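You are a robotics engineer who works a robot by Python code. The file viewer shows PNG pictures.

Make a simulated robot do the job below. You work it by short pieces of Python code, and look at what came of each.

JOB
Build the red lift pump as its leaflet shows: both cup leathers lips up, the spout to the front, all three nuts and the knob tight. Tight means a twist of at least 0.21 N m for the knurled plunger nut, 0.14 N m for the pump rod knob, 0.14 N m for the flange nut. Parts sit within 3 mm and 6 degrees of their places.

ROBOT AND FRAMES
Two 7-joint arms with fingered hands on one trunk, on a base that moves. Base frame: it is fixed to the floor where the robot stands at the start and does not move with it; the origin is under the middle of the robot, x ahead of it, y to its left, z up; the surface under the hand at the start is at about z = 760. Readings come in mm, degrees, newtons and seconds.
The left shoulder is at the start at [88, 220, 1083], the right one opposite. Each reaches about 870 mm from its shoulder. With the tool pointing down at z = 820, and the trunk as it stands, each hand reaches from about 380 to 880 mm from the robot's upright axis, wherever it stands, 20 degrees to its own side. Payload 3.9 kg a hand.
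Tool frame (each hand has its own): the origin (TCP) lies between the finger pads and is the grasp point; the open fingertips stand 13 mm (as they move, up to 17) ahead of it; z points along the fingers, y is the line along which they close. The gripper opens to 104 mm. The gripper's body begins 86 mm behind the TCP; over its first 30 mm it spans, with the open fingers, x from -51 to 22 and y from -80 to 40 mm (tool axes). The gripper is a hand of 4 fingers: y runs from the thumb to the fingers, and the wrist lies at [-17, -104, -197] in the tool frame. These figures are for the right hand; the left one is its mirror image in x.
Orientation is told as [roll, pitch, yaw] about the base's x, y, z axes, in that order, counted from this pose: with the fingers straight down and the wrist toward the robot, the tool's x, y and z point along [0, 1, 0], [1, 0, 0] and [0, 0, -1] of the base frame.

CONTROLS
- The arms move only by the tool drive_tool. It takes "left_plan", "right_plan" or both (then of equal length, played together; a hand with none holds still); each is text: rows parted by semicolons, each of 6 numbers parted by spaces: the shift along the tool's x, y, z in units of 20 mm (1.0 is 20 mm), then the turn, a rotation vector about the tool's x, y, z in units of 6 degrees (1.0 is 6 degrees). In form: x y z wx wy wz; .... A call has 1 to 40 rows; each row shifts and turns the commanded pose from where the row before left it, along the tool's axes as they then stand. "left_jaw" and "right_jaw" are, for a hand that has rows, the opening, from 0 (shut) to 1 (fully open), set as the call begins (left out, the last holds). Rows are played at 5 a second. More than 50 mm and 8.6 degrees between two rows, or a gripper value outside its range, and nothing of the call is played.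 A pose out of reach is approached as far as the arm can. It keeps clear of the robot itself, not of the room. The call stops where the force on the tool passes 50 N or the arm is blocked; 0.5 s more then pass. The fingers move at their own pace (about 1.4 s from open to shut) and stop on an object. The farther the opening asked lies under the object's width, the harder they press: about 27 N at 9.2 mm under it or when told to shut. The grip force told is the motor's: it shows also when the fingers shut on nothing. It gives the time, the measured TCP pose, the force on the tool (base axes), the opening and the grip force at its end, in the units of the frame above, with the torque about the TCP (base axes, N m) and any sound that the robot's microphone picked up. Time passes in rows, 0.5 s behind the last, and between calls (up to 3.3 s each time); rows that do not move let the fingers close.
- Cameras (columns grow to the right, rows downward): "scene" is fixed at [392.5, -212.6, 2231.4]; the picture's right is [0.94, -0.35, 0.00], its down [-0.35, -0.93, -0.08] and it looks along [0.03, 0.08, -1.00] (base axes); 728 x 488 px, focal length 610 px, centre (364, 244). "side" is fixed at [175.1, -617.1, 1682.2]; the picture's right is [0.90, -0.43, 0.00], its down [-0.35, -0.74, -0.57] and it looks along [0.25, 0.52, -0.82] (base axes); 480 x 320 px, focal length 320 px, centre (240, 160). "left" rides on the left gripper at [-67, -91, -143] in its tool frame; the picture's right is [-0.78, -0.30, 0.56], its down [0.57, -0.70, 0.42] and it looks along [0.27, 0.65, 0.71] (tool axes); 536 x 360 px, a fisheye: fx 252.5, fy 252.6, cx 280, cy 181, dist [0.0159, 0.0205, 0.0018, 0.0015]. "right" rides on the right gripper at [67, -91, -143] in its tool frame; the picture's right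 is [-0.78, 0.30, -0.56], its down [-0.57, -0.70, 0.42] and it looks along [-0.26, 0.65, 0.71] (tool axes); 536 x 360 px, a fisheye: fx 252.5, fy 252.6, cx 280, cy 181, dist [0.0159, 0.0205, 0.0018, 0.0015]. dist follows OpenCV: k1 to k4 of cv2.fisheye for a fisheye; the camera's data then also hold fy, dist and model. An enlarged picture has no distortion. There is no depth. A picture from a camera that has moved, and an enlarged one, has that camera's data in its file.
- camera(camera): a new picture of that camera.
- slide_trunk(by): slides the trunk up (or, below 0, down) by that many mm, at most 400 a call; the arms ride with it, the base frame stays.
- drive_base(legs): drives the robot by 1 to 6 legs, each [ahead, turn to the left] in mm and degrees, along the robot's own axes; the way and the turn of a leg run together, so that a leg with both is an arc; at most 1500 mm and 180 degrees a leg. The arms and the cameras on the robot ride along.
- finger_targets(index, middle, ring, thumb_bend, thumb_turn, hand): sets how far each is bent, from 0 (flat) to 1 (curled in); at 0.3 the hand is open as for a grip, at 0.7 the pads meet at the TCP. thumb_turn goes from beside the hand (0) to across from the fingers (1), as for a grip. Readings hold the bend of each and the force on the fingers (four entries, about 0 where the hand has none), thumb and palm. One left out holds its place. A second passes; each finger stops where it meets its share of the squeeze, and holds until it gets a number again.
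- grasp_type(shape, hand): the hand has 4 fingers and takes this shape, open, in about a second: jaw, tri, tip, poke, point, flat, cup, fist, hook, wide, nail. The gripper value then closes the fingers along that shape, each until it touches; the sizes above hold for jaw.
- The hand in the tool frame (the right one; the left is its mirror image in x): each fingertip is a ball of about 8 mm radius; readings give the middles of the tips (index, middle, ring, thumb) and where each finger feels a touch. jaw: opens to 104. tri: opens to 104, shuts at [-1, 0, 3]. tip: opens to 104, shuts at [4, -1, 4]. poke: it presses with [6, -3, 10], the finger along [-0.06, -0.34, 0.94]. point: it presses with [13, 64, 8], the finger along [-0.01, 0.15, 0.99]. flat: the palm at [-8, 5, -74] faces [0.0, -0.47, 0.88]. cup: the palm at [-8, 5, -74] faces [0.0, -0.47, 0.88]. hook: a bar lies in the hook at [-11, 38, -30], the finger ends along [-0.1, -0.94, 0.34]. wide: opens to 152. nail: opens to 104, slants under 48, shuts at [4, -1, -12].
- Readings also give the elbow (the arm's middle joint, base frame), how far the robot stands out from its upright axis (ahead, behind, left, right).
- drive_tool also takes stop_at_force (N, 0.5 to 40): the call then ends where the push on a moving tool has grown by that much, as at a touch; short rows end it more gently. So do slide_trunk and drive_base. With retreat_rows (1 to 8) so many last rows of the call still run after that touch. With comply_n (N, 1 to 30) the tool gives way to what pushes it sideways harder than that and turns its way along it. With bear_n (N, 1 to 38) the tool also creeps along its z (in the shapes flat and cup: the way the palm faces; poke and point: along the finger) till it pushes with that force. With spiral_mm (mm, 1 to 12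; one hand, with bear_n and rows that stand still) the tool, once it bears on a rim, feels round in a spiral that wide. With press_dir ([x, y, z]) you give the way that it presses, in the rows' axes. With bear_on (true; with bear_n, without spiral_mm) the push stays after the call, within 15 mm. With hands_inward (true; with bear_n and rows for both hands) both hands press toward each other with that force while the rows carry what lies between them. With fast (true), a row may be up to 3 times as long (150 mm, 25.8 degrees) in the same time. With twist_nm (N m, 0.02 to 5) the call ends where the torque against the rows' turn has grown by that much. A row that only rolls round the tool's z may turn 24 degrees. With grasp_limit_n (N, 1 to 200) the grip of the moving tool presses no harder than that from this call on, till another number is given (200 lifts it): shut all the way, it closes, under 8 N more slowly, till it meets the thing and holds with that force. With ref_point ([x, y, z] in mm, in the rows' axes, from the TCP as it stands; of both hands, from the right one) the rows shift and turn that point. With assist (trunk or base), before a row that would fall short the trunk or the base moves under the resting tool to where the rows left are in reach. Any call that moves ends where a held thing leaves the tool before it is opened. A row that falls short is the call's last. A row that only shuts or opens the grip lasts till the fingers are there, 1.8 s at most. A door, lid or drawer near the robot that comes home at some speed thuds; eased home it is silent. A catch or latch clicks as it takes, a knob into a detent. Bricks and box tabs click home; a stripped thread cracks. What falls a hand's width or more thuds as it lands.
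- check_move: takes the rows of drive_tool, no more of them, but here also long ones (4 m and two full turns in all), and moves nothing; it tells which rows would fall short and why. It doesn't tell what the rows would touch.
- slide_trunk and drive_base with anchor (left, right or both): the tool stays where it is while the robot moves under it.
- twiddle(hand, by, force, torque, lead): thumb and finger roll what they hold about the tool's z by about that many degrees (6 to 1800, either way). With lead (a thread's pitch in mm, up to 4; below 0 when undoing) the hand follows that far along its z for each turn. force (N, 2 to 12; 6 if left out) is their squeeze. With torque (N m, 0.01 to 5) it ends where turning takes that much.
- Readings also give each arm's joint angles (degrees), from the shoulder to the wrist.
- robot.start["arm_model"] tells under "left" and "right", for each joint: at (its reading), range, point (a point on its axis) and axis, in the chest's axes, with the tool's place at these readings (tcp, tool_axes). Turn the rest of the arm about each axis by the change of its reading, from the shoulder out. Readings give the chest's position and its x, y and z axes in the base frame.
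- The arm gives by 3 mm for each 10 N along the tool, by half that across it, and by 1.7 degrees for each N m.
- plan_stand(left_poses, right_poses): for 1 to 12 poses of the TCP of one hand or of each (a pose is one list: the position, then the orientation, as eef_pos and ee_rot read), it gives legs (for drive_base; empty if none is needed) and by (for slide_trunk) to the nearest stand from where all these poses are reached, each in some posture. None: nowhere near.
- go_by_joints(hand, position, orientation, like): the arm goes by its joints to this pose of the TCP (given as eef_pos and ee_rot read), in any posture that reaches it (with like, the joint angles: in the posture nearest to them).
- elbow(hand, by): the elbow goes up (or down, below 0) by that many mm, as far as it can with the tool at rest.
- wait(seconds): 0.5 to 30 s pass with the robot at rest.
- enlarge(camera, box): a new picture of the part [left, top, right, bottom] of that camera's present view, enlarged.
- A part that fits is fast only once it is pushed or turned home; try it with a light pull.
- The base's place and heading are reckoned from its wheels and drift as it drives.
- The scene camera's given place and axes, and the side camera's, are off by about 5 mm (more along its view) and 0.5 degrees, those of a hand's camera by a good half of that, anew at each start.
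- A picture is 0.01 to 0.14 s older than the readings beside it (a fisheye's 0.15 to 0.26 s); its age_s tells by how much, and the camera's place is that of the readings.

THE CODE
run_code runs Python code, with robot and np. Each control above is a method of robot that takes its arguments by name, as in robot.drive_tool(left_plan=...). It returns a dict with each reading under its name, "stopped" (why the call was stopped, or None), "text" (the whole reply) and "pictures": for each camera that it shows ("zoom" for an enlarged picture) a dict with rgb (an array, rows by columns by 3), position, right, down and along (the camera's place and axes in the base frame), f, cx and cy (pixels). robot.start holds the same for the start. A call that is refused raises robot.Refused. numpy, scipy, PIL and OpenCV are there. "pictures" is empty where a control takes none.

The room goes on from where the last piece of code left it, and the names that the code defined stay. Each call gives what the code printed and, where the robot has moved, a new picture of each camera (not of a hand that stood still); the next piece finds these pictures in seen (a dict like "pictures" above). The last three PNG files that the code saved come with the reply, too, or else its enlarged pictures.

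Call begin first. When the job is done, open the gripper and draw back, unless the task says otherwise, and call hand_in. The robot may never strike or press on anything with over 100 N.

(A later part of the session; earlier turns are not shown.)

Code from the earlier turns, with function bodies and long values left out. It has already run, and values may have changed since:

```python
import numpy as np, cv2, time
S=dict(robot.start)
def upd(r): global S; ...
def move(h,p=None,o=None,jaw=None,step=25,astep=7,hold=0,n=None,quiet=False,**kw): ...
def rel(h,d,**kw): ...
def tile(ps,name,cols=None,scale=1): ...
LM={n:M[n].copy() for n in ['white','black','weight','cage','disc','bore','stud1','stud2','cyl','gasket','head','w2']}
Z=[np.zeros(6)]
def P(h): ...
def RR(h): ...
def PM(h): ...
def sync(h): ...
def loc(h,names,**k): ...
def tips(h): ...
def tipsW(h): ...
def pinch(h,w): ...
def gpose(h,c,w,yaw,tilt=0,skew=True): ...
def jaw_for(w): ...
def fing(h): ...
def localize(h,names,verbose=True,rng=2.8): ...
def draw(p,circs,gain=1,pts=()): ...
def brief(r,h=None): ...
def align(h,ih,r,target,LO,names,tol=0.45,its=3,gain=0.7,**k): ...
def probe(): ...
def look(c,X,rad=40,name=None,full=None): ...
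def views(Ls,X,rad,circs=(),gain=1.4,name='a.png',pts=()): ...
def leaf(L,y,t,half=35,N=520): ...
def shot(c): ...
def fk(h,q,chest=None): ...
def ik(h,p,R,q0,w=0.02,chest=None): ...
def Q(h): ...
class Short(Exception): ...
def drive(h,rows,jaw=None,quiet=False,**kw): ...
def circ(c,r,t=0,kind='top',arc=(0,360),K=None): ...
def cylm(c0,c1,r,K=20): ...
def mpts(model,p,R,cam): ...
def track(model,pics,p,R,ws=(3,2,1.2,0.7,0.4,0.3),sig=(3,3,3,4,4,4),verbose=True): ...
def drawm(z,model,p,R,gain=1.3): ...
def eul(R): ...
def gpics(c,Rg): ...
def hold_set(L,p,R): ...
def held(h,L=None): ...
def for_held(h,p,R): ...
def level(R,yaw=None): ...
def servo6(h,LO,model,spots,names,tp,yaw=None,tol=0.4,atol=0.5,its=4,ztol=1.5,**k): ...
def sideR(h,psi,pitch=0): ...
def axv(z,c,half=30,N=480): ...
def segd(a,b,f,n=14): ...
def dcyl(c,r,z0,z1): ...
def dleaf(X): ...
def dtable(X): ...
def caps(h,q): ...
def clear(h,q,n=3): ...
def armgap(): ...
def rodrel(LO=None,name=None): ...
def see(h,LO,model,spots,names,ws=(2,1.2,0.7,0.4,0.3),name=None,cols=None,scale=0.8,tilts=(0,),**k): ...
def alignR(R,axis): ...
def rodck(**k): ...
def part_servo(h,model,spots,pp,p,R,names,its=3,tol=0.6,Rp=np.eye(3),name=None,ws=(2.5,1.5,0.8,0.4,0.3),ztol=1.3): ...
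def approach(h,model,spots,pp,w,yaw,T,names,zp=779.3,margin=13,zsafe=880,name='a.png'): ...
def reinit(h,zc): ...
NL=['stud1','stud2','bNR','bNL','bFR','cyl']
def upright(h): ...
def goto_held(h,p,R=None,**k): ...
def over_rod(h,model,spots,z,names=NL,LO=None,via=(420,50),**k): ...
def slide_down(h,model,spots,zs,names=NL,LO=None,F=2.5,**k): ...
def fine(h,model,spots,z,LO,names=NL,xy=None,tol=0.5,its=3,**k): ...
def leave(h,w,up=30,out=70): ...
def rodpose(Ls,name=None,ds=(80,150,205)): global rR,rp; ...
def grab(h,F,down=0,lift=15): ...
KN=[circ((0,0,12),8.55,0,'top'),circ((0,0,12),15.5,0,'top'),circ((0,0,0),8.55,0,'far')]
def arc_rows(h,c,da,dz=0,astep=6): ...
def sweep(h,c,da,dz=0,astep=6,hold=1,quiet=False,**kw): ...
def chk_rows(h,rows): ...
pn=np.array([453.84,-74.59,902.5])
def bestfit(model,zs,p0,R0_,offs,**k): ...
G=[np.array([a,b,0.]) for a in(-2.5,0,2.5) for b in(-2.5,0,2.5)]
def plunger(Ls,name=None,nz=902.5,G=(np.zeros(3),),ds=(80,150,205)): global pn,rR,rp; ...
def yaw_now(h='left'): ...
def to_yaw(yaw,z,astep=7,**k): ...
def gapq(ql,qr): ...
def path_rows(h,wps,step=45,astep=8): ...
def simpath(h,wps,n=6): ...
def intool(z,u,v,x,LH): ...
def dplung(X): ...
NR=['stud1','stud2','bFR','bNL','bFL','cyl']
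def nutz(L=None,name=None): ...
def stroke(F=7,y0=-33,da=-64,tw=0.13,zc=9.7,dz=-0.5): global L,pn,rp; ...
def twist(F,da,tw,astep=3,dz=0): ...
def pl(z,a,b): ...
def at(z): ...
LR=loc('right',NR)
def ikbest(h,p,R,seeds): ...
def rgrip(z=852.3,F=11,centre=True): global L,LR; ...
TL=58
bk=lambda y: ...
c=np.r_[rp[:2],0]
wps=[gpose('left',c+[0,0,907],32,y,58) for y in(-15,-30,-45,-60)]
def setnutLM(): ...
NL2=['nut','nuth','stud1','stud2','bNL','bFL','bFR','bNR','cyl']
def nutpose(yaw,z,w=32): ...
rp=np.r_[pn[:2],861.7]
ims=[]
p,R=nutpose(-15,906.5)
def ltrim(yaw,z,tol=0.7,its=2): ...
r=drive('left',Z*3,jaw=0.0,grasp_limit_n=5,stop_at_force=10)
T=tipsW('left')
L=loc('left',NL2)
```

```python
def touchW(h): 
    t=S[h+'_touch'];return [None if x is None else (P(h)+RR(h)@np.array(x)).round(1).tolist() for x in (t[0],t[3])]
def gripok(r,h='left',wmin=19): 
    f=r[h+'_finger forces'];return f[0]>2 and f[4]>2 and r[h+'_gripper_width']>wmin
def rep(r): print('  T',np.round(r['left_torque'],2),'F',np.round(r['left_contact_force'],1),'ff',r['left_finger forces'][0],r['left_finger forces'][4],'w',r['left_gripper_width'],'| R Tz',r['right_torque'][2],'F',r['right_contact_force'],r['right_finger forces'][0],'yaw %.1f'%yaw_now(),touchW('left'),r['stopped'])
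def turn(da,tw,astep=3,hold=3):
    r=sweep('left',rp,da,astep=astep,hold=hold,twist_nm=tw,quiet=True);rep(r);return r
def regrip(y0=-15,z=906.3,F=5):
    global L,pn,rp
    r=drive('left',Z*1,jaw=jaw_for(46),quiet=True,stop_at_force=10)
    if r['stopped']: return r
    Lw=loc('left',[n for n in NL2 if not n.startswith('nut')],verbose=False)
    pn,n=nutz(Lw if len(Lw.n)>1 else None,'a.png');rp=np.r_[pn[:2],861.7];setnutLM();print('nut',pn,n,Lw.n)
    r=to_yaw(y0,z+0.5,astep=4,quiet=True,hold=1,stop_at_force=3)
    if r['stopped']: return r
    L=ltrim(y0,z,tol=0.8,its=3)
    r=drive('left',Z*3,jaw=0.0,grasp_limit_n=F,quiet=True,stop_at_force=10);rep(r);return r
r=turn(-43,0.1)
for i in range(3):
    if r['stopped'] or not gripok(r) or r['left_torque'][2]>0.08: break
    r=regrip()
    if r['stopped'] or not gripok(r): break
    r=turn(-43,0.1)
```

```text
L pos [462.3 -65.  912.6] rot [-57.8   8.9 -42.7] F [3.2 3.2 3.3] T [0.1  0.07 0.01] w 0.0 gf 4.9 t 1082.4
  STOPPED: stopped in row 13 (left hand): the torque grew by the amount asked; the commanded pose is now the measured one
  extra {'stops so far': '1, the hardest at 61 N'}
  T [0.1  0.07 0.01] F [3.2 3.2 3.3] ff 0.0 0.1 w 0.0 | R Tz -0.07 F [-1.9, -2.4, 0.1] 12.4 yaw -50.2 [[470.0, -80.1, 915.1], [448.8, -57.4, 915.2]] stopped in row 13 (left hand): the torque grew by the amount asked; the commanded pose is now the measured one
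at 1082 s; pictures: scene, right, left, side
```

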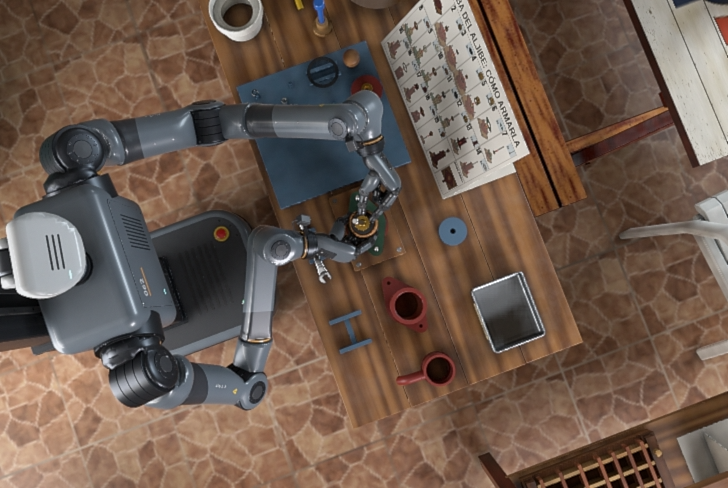

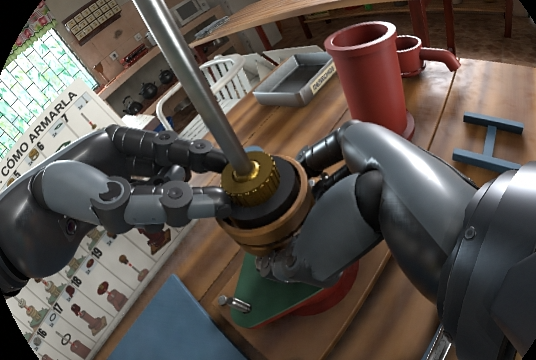

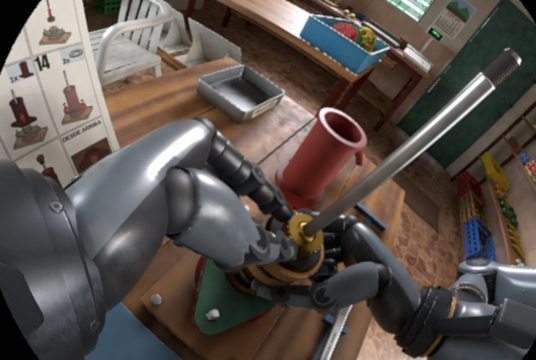

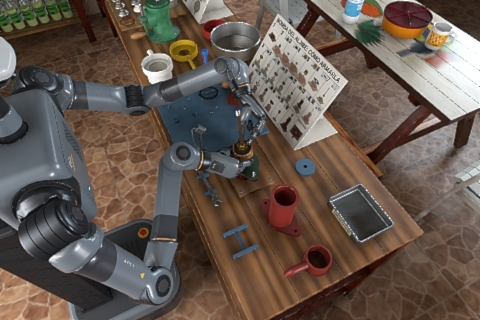

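```python
sync('left')
r=rel('left',-RR('left')[:,2]*14+[0,0,2],step=2,hold=1,stop_at_force=5)
r=drive('left',Z*2,jaw=jaw_for(50),stop_at_force=8);brief(r,'right');print(Q('left'),S['left_elbow'])
LR=loc('right',NR);L=loc('left',[n for n in NL2 if not n.startswith('nut')])
plunger([L,LR],None,nz=898.3,ds=(80,130,180),G=G)
FOL=[circ((0,0,0),23.9)]
zs=[X.look(pn+[0,0,3],30) for X in (LR,L)]
pf,Rf=track(FOL,zs,np.r_[pn[:2],897.5],np.eye(3),sig=(1,1,1,0.3,0.3,0.01),ws=(1.2,0.7,0.4,0.3))
KB=[circ((0,0,0),15.7,kind='near')]
pb,Rb=track(KB,zs,pn,np.eye(3),sig=(0.1,0.1,1,0.1,0.1,0.01),ws=(1.0,0.6,0.4,0.3))
tile([draw(z,[(pf,23.9),(pb,15.7)],1.8) for z in zs],'a.png',scale=1.3)
```

```text
L pos [472.1 -58.2 920.4] rot [-57.7   8.8 -42.8] F [-0.2 -1.2 -0.6] T [-0.02 -0.01 -0.01] w 0.0 gf 4.4 t 1084.5
  extra {'stops so far': '1, the hardest at 61 N'}
L pos [472.1 -58.6 919.7] rot [-57.7   8.9 -42.8] F [-0.15 -0.01 -0.04] T [0.   0.03 0.01] w 49.3 gf 0.0 t 1086.8
  extra {'stops so far': '1, the hardest at 61 N'}
R pos [450.7 -76.5 848.6] rot [ 58.1   7.1 -65.7] F [1.78 0.34 0.01] T [-0.03  0.04  0.02] w 32.7 gf 8.7 t 1086.8
   touch [[7.9, 21.0, 3.8], None, None, [0.6, -25.1, 3.2]] ff [9.3, 0.0, 0.0, 0.0, 8.2]
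  extra {'stops so far': '1, the hardest at 61 N'}
[ 51.7  14.4 -15.1  75.5  82.6 -86.4  23.7] [206.5, 246.5, 926.7]
loc right [449.04 -77.5  848.76] [ 58.06   7.14 -65.59] corr [-0.18 -0.05 -0.6 ] {'stud1': (0.05, 0.9), 'stud2': (0.07, 0.8), 'bFR': (0.08, 0.5), 'bFL': (0.09, 0.6)}
loc left [472.38 -58.78 918.99] [-57.64   8.87 -42.77] corr [ 1.   -0.86 -2.22] {'stud1': (0.04, 1.0), 'bFL': (0.08, 0.6), 'bFR': (0.11, 0.5)}
  rod [462.19 -67.66 861.7 ] lean [-1.42 -1.31] top [ 456.8   -72.63 1078.37] inl 148
  nut [460.69 -68.64 897.07] lean [-0.98 -1.1 ] inl 110
  track [460.88 -68.47 897.9 ] rot [ 0.47 -0.2  -0.  ] inl 50/148
  track [460.37 -68.74 898.32] rot [ 0.02 -0.02 -0.  ] inl 32/68
at 1087 s; pictures: scene, left, side, a.png
```

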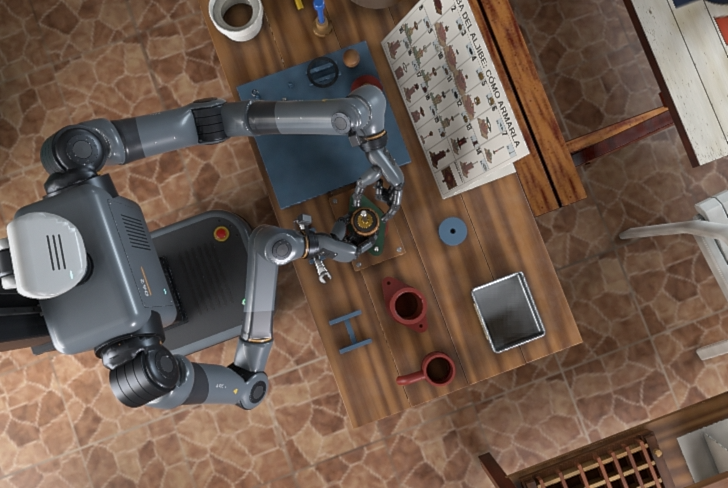

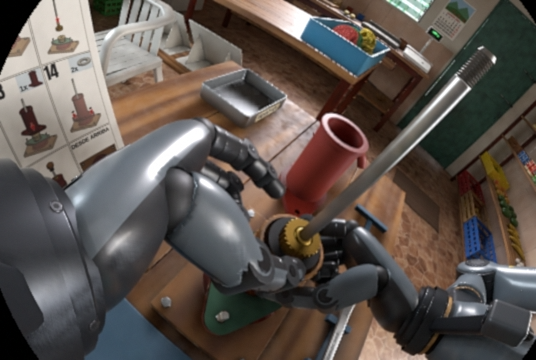

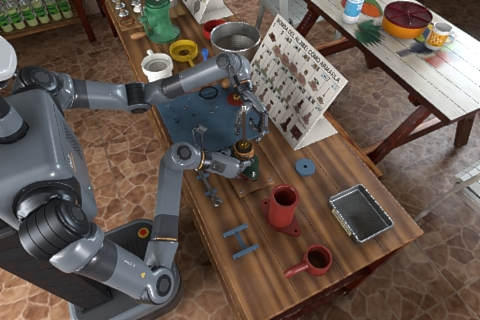

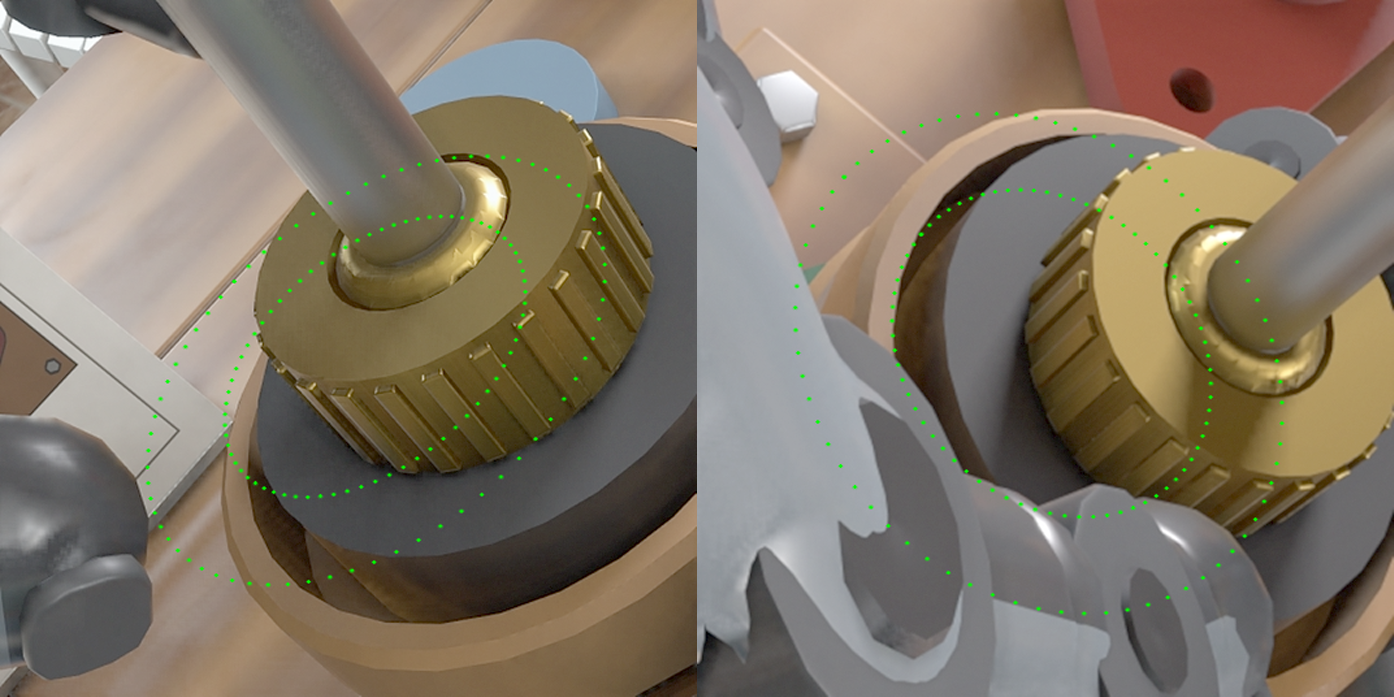

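```python
def findnut(Ls,c=(455,-74),z=898.3,span=6,name='a.png'):
    global pn,rp
    p0=np.r_[c[0],c[1],z];zs=[X.look(p0+[0,0,6],34) for X in Ls];zs=[q for q in zs if q is not None]
    offs=[np.array([a,b,0.]) for a in np.arange(-span,span+.1,3) for b in np.arange(-span,span+.1,3)]
    n,p,R=bestfit(KN[:2],zs,p0,np.eye(3),offs,sig=(2.5,2.5,0.6,1,1,0.01),ws=(2.5,1.2,0.5))
    zs=[X.look(p+[0,0,5],28) for X in Ls]
    p,R=track(KN[:2],zs,p,np.eye(3),sig=(1,1,1,1.5,1.5,0.01),ws=(0.8,0.4,0.3),verbose=False)
    print('  nut',p,'lean',R[:2,2]*57.3,LASTINL);pn=p;rp=np.r_[p[:2],861.7];setnutLM()
    if name: tile([drawm(q,KN[:2],p,R) for q in zs],name)
    return zs
zs=findnut([LR,L],(452,-76),name=None)
plunger([L,LR],None,nz=pn[2],ds=(80,130,180))
pf,Rf=track(FOL,zs,np.r_[pn[:2],897.5],np.eye(3),sig=(1,1,1,0.3,0.3,0.01),ws=(1.2,0.7,0.4,0.3))
KB=[circ((0,0,0),15.5,kind='near')]
tile([draw(z,[(pf,23.9),(pn,15.5),(pn+[0,0,12],15.5)],1.8) for z in zs],'a.png',scale=1.3);print(tipsW('right')[[0,3]].mean(0))
```

```text
nut [449.92 -75.63 899.4 ] lean [-1.35 -1.54] 205
  rod [450.99 -74.73 861.71] lean [-1.49 -1.33] top [ 445.34  -79.77 1078.38] inl 202
  nut [450.   -75.62 899.33] lean [-1.42 -1.74] inl 219
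  track [449.95 -76.12 898.43] rot [ 1.16 -1.28 -0.01] inl 97/148
[452.4  -72.62 850.11]
at 1087 s; pictures: a.png
```

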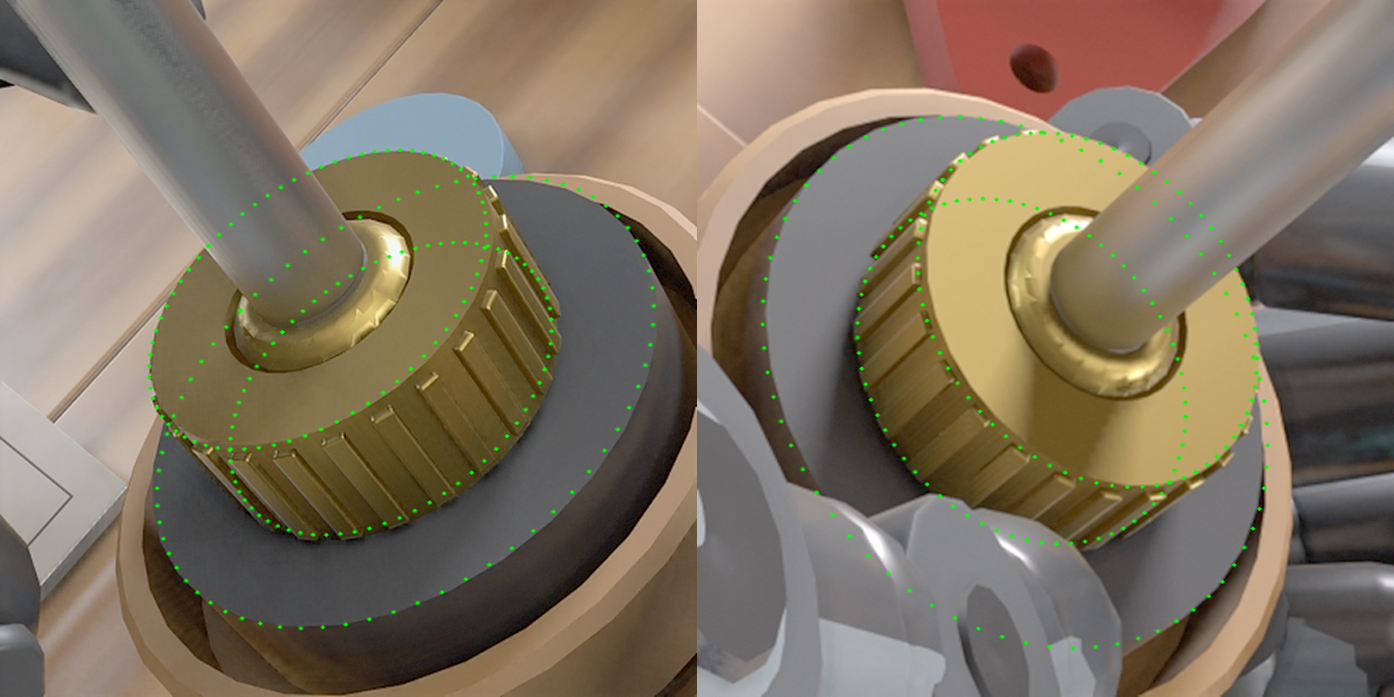

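```python
r=drive('right',Z*2,jaw=jaw_for(60),stop_at_force=12)
LR=loc('right',NR,verbose=False);L=loc('left',[n for n in NL2 if not n.startswith('nut')],verbose=False)
findnut([LR,L],(452,-74),span=3,name=None)
NL=['stud1','stud2','bNR','bNL','bFR','bFL','cyl']
rgrip(z=852.5)
r=rel('right',[0,0,-1.5],step=0.5,hold=3,stop_at_force=6)
LR=loc('right',NR,verbose=False);findnut([LR,L],pn[:2],span=0)
```

```text
R pos [450.2 -77.7 851.2] rot [ 58.3   7.3 -65.7] F [ 0.45  0.11 -1.14] T [0.01 0.01 0.  ] w 63.2 gf 0.1 t 1088.9
  extra {'stops so far': '1, the hardest at 61 N'}
  nut [451.93 -73.66 898.5 ] lean [ 0.13 -0.22] 200
  rgrip err [-0.97  1.22  0.26] ['stud1', 'bFR', 'bFL']
  rgrip err [-0.28  0.09  0.25] ['stud1', 'stud2', 'bFR', 'bFL']
R pos [448.3 -74.9 851.4] rot [ 57.8   7.  -65.7] F [ 0.31 -1.87  0.95] T [-0.01  0.   -0.01] w 33.3 gf 11.0 t 1094.0
   touch [[8.2, 20.9, 3.9], None, None, [-0.2, -25.3, 3.3]] ff [11.2, 0.1, 0.0, 0.0, 9.2]
  extra {'stops so far': '1, the hardest at 61 N'}
R pos [451.9 -75.3 851.5] rot [ 57.9   6.9 -65.6] F [-0.5 -1.8  0.3] T [0.06 0.   0.01] w 34.6 gf 11.2 t 1096.0
   touch [[8.4, 21.7, 4.1], None, None, [-1.1, -26.2, 2.5]] ff [11.5, 0.0, 0.1, 0.0, 11.3]
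  STOPPED: stopped in row 7 (right hand): the force on the tool changed by as much as was asked; the commanded pose now l
  extra {'stops so far': '1, the hardest at 61 N'}
  rod [456.14 -71.33 861.64] lean [-0.18  0.09] top [ 455.47  -70.98 1078.44] inl 185
  nut [455.88 -71.11 898.65] lean [0.48 0.14] inl 205
[453.03 -72.47 852.92]
R pos [451.7 -75.6 851.4] rot [ 57.9   6.9 -65.6] F [-0.13 -0.4   2.39] T [0.06 0.04 0.01] w 33.2 gf 10.6 t 1097.9
   touch [[7.5, 19.5, 4.2], None, None, [-1.3, -25.7, 3.0]] ff [11.2, 0.1, 0.0, 0.0, 11.2]
  extra {'stops so far': '1, the hardest at 61 N'}
  nut [456.12 -71.21 898.49] lean [0.33 0.07] 186
at 1098 s; pictures: scene, side, a.png
```

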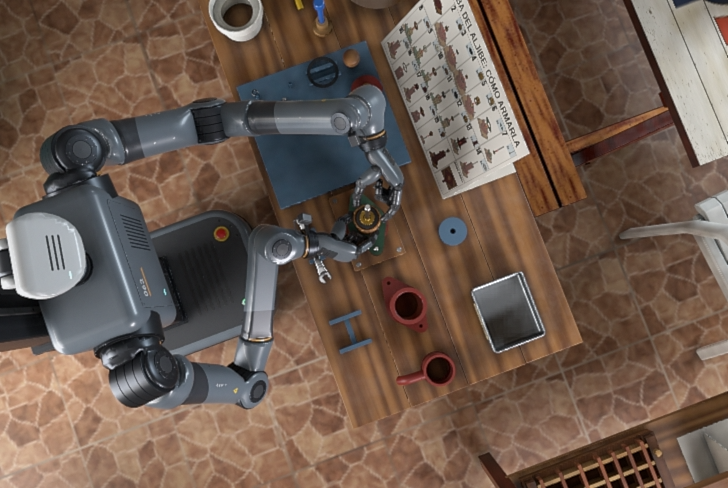

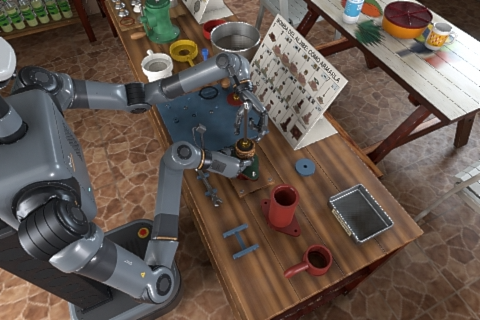

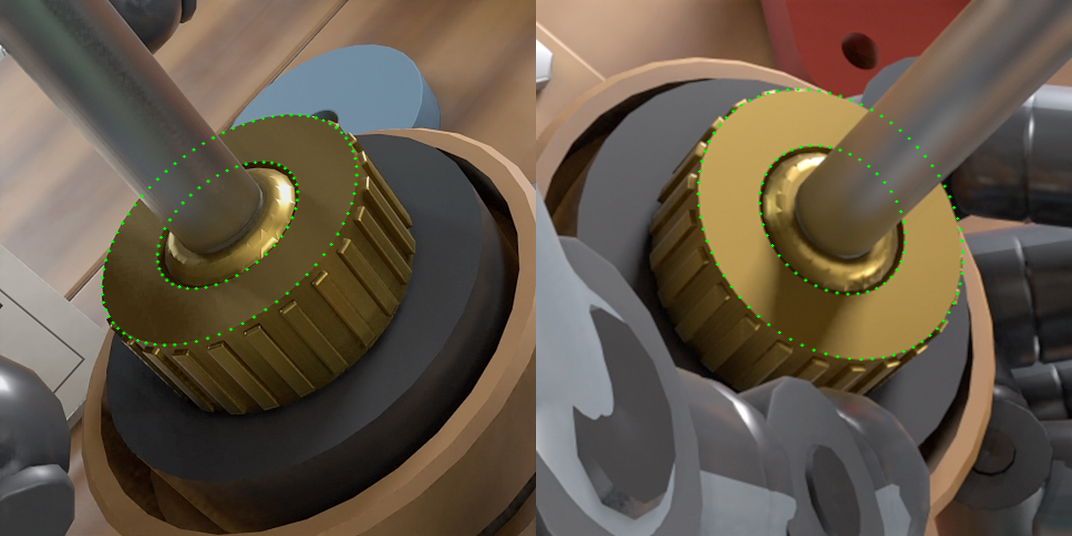

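```python
p,R=nutpose(-15,912)
move('left',p+bk(-15)*14,R,step=3,astep=3,hold=1,stop_at_force=3,quiet=True,jaw=jaw_for(46))
move('left',p-[0,0,3],R,step=2,hold=1,stop_at_force=3,quiet=True)
L=ltrim(-15,906.3,its=3)
r=drive('left',Z*3,jaw=0.0,grasp_limit_n=6,quiet=True,stop_at_force=10);rep(r)
def nut1():
    global pn
    z=LR.look(pn+[0,0,6],28);p,R=track(KN[:2],[z],pn,np.eye(3),sig=(2,2,0.05,0.3,0.3,0.01),ws=(2,1.2,0.6,0.35),verbose=False);return p,z
ims=[]
if gripok(r):
  for i in range(8):
    r=sweep('left',rp,-5,astep=1.25,hold=3,twist_nm=0.12,quiet=True);rep(r)
    cexp=P('left')+RR('left')@pinch('left',32)[0];cm=PM('left')+RR('left')@pinch('left',32)[0]
    upd(robot.wait(seconds=0.5));p1,z=nut1();ims.append(z);print('     pinch',cm,'nut',p1,LASTINL,tips('left')[[0,3]].tolist())
    if r['stopped'] or not gripok(r,wmin=22) or r['left_torque'][2]>0.09: break
tile(ims,'a.png',4,0.6)
```

```text
trim [-0.02  0.24 -0.57] ['nuth', 'stud1', 'bNL']
  T [-0.01  0.02  0.01] F [-0.4 -0.4  0.8] ff 5.3 4.8 w 21.6 | R Tz 0.0 F [1.1, -0.7, 2.5] 11.5 yaw -15.1 [[471.2, -75.0, 907.6], [441.4, -66.0, 907.3]] None
  T [0.   0.   0.07] F [ 1.  -0.3  2.8] ff 7.8 6.5 w 18.6 | R Tz 0.01 F [-2.1, 1.1, 0.9] 11.3 yaw -20.0 [[469.8, -75.8, 907.9], [440.8, -67.6, 907.4]] None
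     pinch [456.02 -72.08 909.72] nut [456.99 -71.14 898.52] 75 [[-7.7, 16.3, 5.1], [0.2, -22.5, 2.8]]
at 1113 s; pictures: scene, left, side, a.png
```

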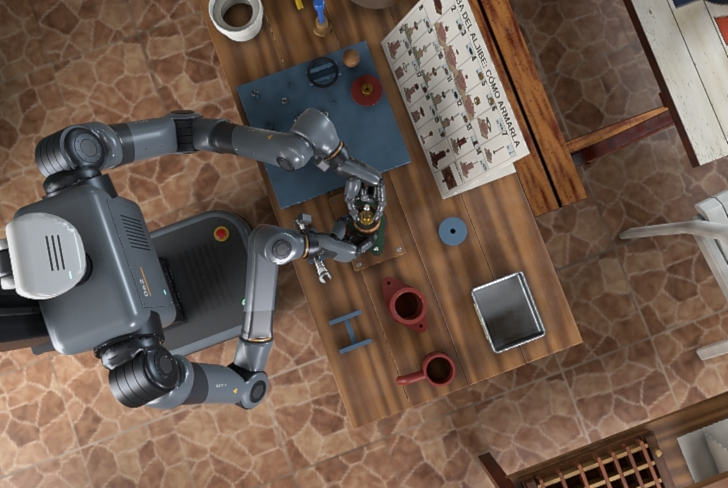

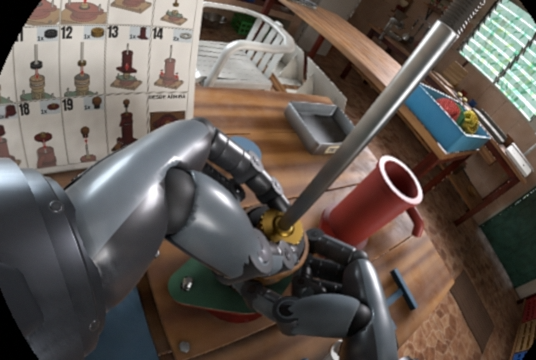

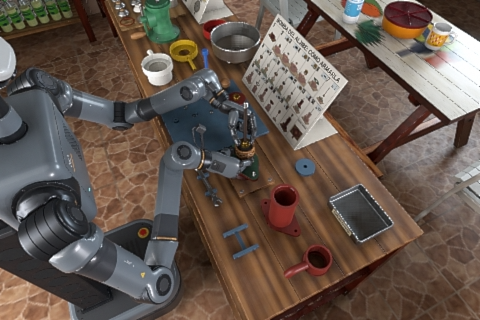

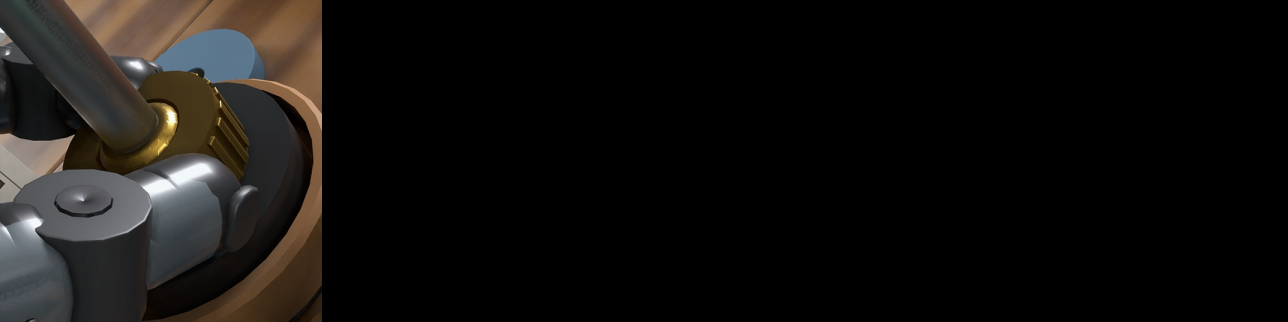

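```python
def avgT(n=5):
    A=[]
    for i in range(n):
        r=upd(robot.wait(seconds=0.5));A.append(np.r_[r['left_contact_force'],r['left_torque'],r['right_contact_force'],r['right_torque']])
    A=np.array(A);m=A.mean(0)
    for k,h in enumerate(('left','right')):
        F=m[6*k:6*k+3];T=m[6*k+3:6*k+6];d=(PM(h)-np.r_[rp[:2],0])/1000;Tz=T[2]+d[0]*F[1]-d[1]*F[0]
        print('  ',h,'F',F,'T',T,'Tz about rod %.3f +-%.3f'%(Tz,A[:,6*k+5].std()/np.sqrt(n)),S[h+'_finger forces'],S[h+'_gripper_width'],S[h+'_finger_force'])
    return m
r=upd(robot.wait(seconds=0.5));print(r['text'])
avgT()
LR=loc('right',NR,verbose=False);L=loc('left',NL2);T=tipsW('left');print(T[[0,3]],touchW('left'))
tile([LR.look(T[3],22),L.look(T[0],22),LR.look(T[0],22),L.look(T[3],25)],'a.png',2)
```

```text
clock: 1113.2
left_eef_pos: [457.7, -66.7, 907.7]
left_ee_rot: [-57.4, 9.1, -12.3]
left_contact_force: [0.4, -1.3, 3.0]
left_mean force: [0.77, -0.9, 2.52]
left_torque: [-0.04, -0.02, 0.02]
left_gripper_width: 18.6
left_finger_force: 6.2
left_shape: tip
left_bend: [0.63, 1.0, 1.0, 0.61, 1.0]
left_finger forces: [7.7, 0.0, 0.1, 0.0, 6.6, 0.0]
left_fingertips: [[-7.7, 16.3, 5.1], [11.0, -2.8, -58.3], [29.7, -5.2, -64.0], [0.2, -22.5, 2.8]]
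left_touch: [[-7.0, 12.9, 3.8], -, -, [-0.9, -15.7, 3.9]]
left_joint angles: [31.9, 15.0, -21.3, 106.1, 52.8, -70.6, 57.4]
left_elbow: [131.1, 267.9, 851.4]
right_eef_pos: [451.1, -77.9, 850.9]
right_ee_rot: [57.9, 6.6, -65.6]
right_contact_force: [-1.2, -0.2, -0.5]
right_mean force: [-1.49, -0.64, 0.26]
right_torque: [0.02, 0.02, 0.02]
right_gripper_width: 32.3
right_finger_force: 11.2
right_shape: tip
right_bend: [0.59, 1.0, 1.0, 0.57, 1.0]
right_finger forces: [11.2, 0.0, 0.0, 0.0, 12.1, 0.0]
right_fingertips: [[9.3, 21.7, 5.4], [-11.0, -2.4, -56.9], [-29.5, -5.2, -64.7], [-2.0, -28.8, 3.6]]
right_touch: [[8.7, 19.8, 3.5], -, -, [-1.7, -26.0, 2.9]]
right_joint angles: [18.3, 25.8, -48.2, 117.9, -25.8, -87.5, 143.8]
right_elbow: [64.7, -323.0, 824.1]
trunk travel left (down, up): [-528.0, 412.0]
robot x, y, heading: [-120.4, -3.0, 0.2]
stands out: [646.0, 235.0, 336.0, 395.0]
chest position: [-123.5, -1.2, 1075.9]
chest axes: [[1.0, 0.0008, 0.0004], [-0.0008, 1.0, 0.0002], [-0.0004, -0.0002, 1.0]]
stops so far: 1, the hardest at 61 N
   left F [ 1.1  -1.44  2.72] T [-0.01  0.01  0.05] Tz about rod 0.039 +-0.014 [7.5, 0.1, 0.0, 0.0, 6.0, 0.0] 18.4 6.4
   right F [-2.08 -0.08 -0.5 ] T [-0.03 -0.02  0.05] Tz about rod 0.036 +-0.007 [11.4, 0.0, 0.0, 0.0, 12.4, 0.0] 32.6 11.0
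loc left [458.36 -66.17 906.29] [-57.49   9.16 -12.29] corr [ 1.02  1.14 -0.68] {'nut': (0.11, 0.4), 'nuth': (0.06, 0.8), 'stud1': (0.2, 1.0), 'bNL': (0.15, 0.6)}
[[472.87 -77.97 907.4 ]
 [437.75 -63.07 906.72]] [[470.5, -76.1, 908.1], [442.0, -65.6, 906.4]]
at 1116 s; pictures: scene, side, a.png
```

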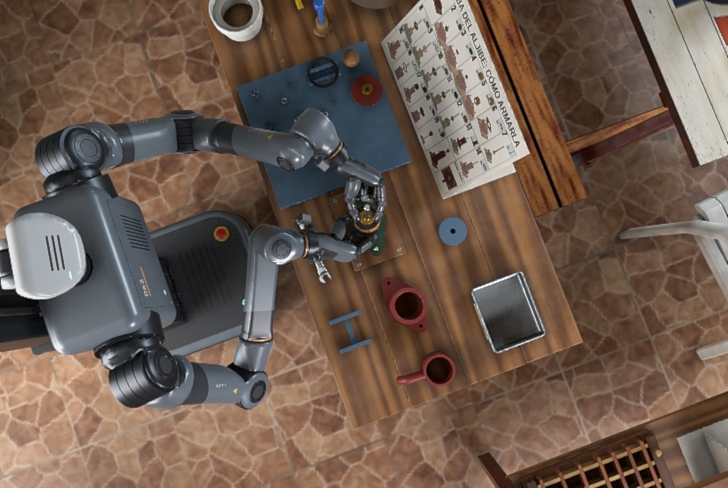

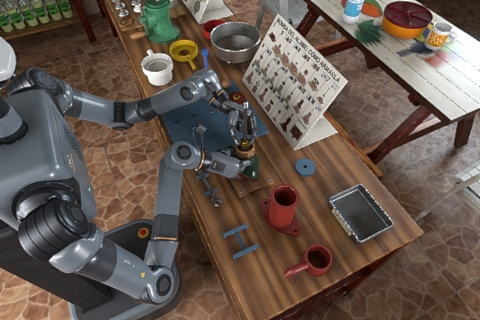

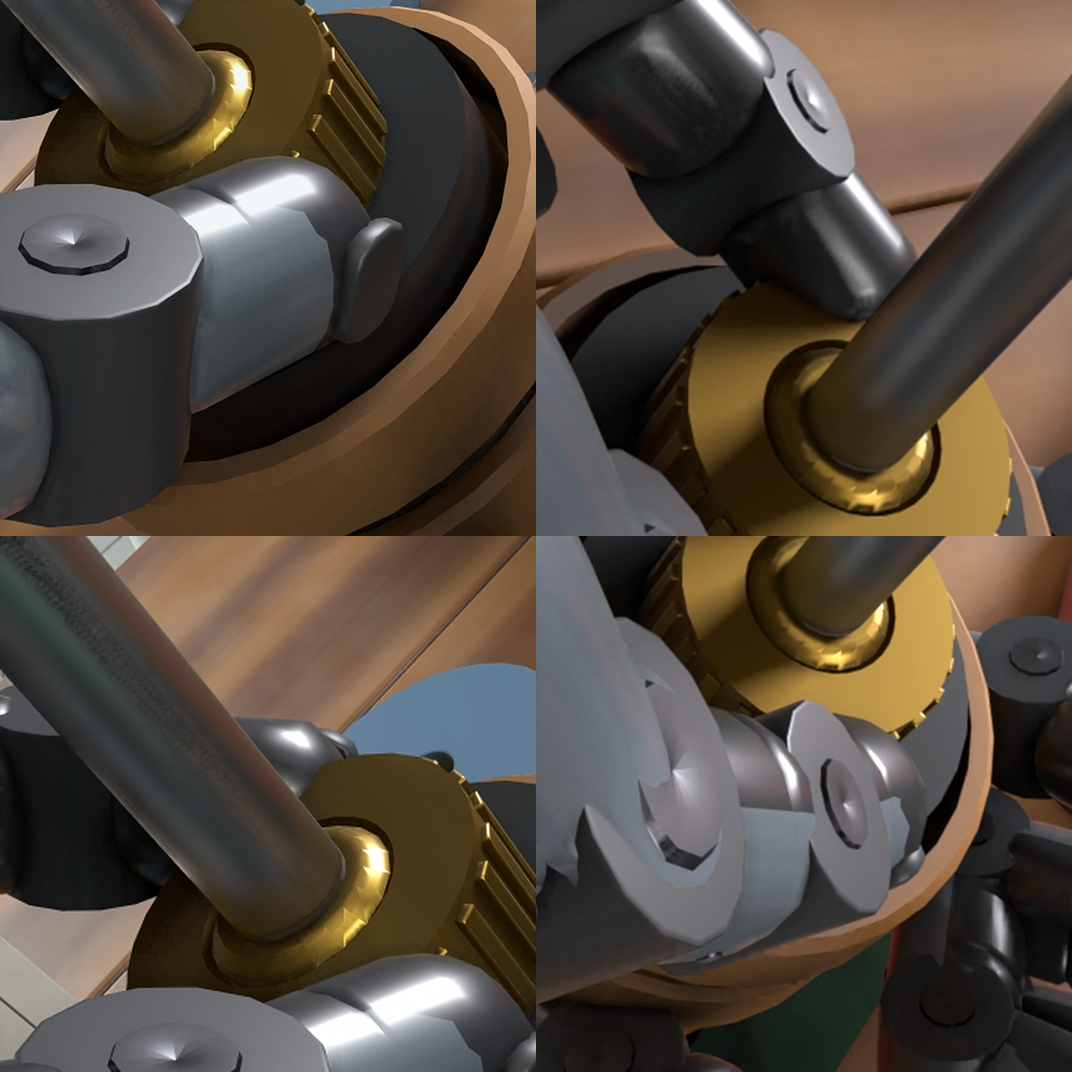

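```python
ims=[]
for i in range(7):
    r=sweep('left',rp,-5,astep=1.25,hold=3,twist_nm=0.12,quiet=True);rep(r)
    cm=PM('left')+RR('left')@pinch('left',32)[0]
    upd(robot.wait(seconds=0.5));LR=loc('right',NR,verbose=False);p1,z=nut1();ims.append(z);print('     pinch',cm,'nut',p1,LASTINL,tips('left')[[0,3]].tolist(),S['chest position'][2])
    if r['stopped'] or not gripok(r,wmin=14) or r['left_torque'][2]>0.11 or np.linalg.norm(r['left_contact_force'])>6: break
tile(ims,'a.png',4,0.6)
```

```text
T [-0.01 -0.02  0.03] F [ 0.7 -0.4  3.3] ff 7.7 6.5 w 19.2 | R Tz -0.01 F [-3.0, -0.8, 0.2] 11.6 yaw -25.0 [[469.9, -77.4, 908.6], [442.0, -66.2, 907.2]] None
     pinch [456.06 -72.41 909.51] nut [455.72 -70.94 898.48] 79 [[-7.7, 16.3, 5.1], [-0.4, -22.2, 2.7]] 1075.9
  T [ 0.   -0.01  0.1 ] F [ 0.2 -0.9  2.6] ff 7.8 6.0 w 19.4 | R Tz -0.02 F [-3.4, -0.3, -0.4] 11.5 yaw -30.0 [[469.7, -79.4, 908.2], [443.7, -64.9, 907.9]] None
     pinch [456.5  -72.5  908.31] nut [455.68 -70.95 898.49] 74 [[-7.7, 16.3, 5.1], [-0.4, -22.2, 2.7]] 1075.9
  T [ 0.02 -0.04  0.04] F [ 1.4 -1.8  3.3] ff 7.8 6.0 w 19.6 | R Tz 0.0 F [-2.2, -0.4, 0.2] 11.5 yaw -35.0 [[468.2, -79.9, 908.3], [444.5, -62.2, 907.8]] None
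     pinch [456.38 -72.45 908.03] nut [455.71 -70.96 898.47] 78 [[-7.7, 16.3, 5.1], [-0.4, -22.2, 2.7]] 1075.9
  T [-0.15  0.06 -0.05] F [ 4.4  2.4 11.2] ff 0.1 0.1 w 21.0 | R Tz 0.03 F [-3.3, -2.2, -0.3] 11.4 yaw -40.0 [[467.5, -80.9, 908.5], [445.0, -61.4, 908.7]] None
     pinch [457.18 -71.37 910.83] nut [454.94 -71.   898.47] 93 [[-8.3, 17.7, 5.5], [1.4, -21.9, 3.3]] 1075.9
at 1126 s; pictures: scene, left, side, a.png
```

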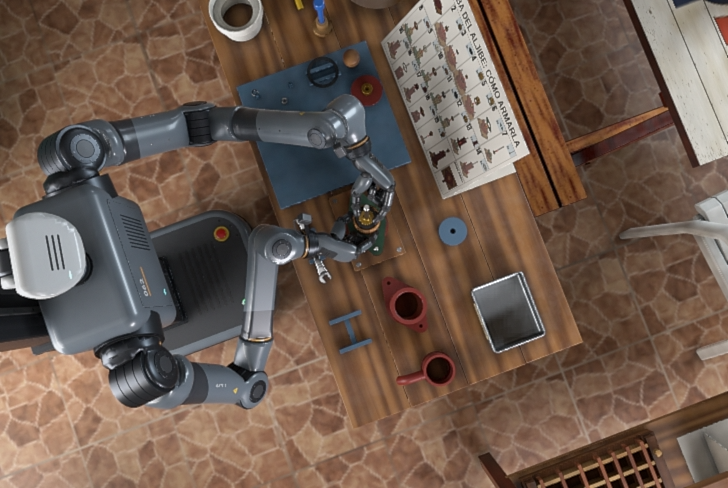

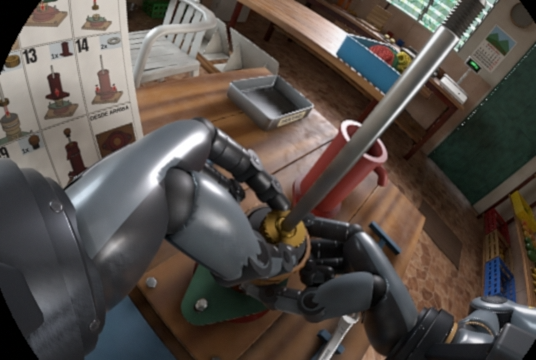

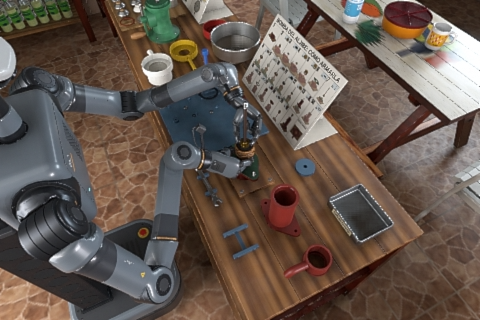

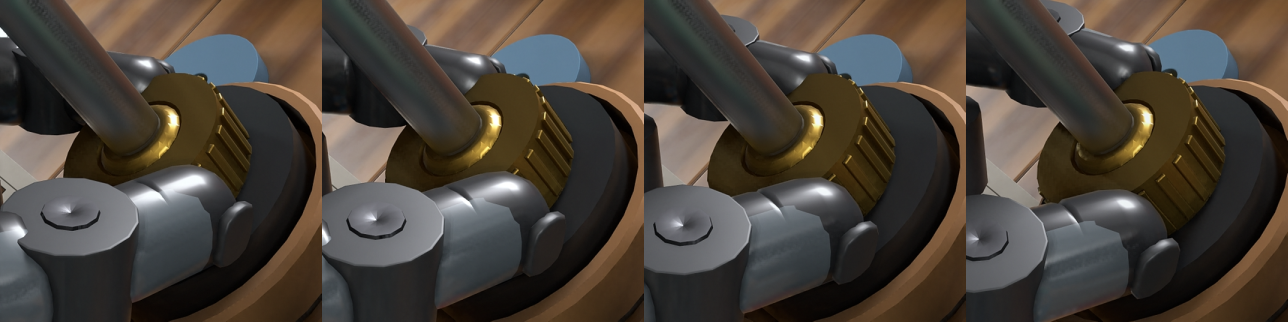

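```python
avgT(2)
LR=loc('right',NR,verbose=False);L=loc('left',NL2);T=tipsW('left');print(T[[0,3]],S['left_fingertips'],S['left_bend'])
tile([LR.look(T[3]+[3,-3,-3],20),L.look(T[0],22),LR.look(pn+[0,0,10],45),L.look(T[3],25)],'a.png',2)
tile([look('side',pn+[0,0,5],50),look('scene',pn+[0,0,5],55)],'b.png')
```

```text
left F [2.5  1.2  6.05] T [-0.03  0.04  0.01] Tz about rod 0.008 +-0.011 [8.7, 0.0, 0.0, 0.0, 7.3, 0.0] 21.5 6.5
   right F [-2.6  -0.95  0.35] T [ 0.03  0.02 -0.02] Tz about rod -0.033 +-0.007 [11.9, 0.0, 0.0, 0.1, 12.2, 0.0] 33.7 10.9
loc left [461.47 -64.04 909.52] [-57.65   8.54 -32.39] corr [ 0.11  0.95 -0.72] {'stud1': (0.03, 1.0), 'bFL': (0.05, 0.4)}
[[471.33 -79.96 911.33]
 [441.8  -53.13 909.53]] [[-8.0, 16.4, 4.6], [11.0, -2.8, -58.3], [29.7, -5.2, -64.0], [2.1, -22.2, 2.9]] [0.63, 1.0, 1.0, 0.61, 1.0]
at 1128 s; pictures: scene, side, a.png, b.png
```

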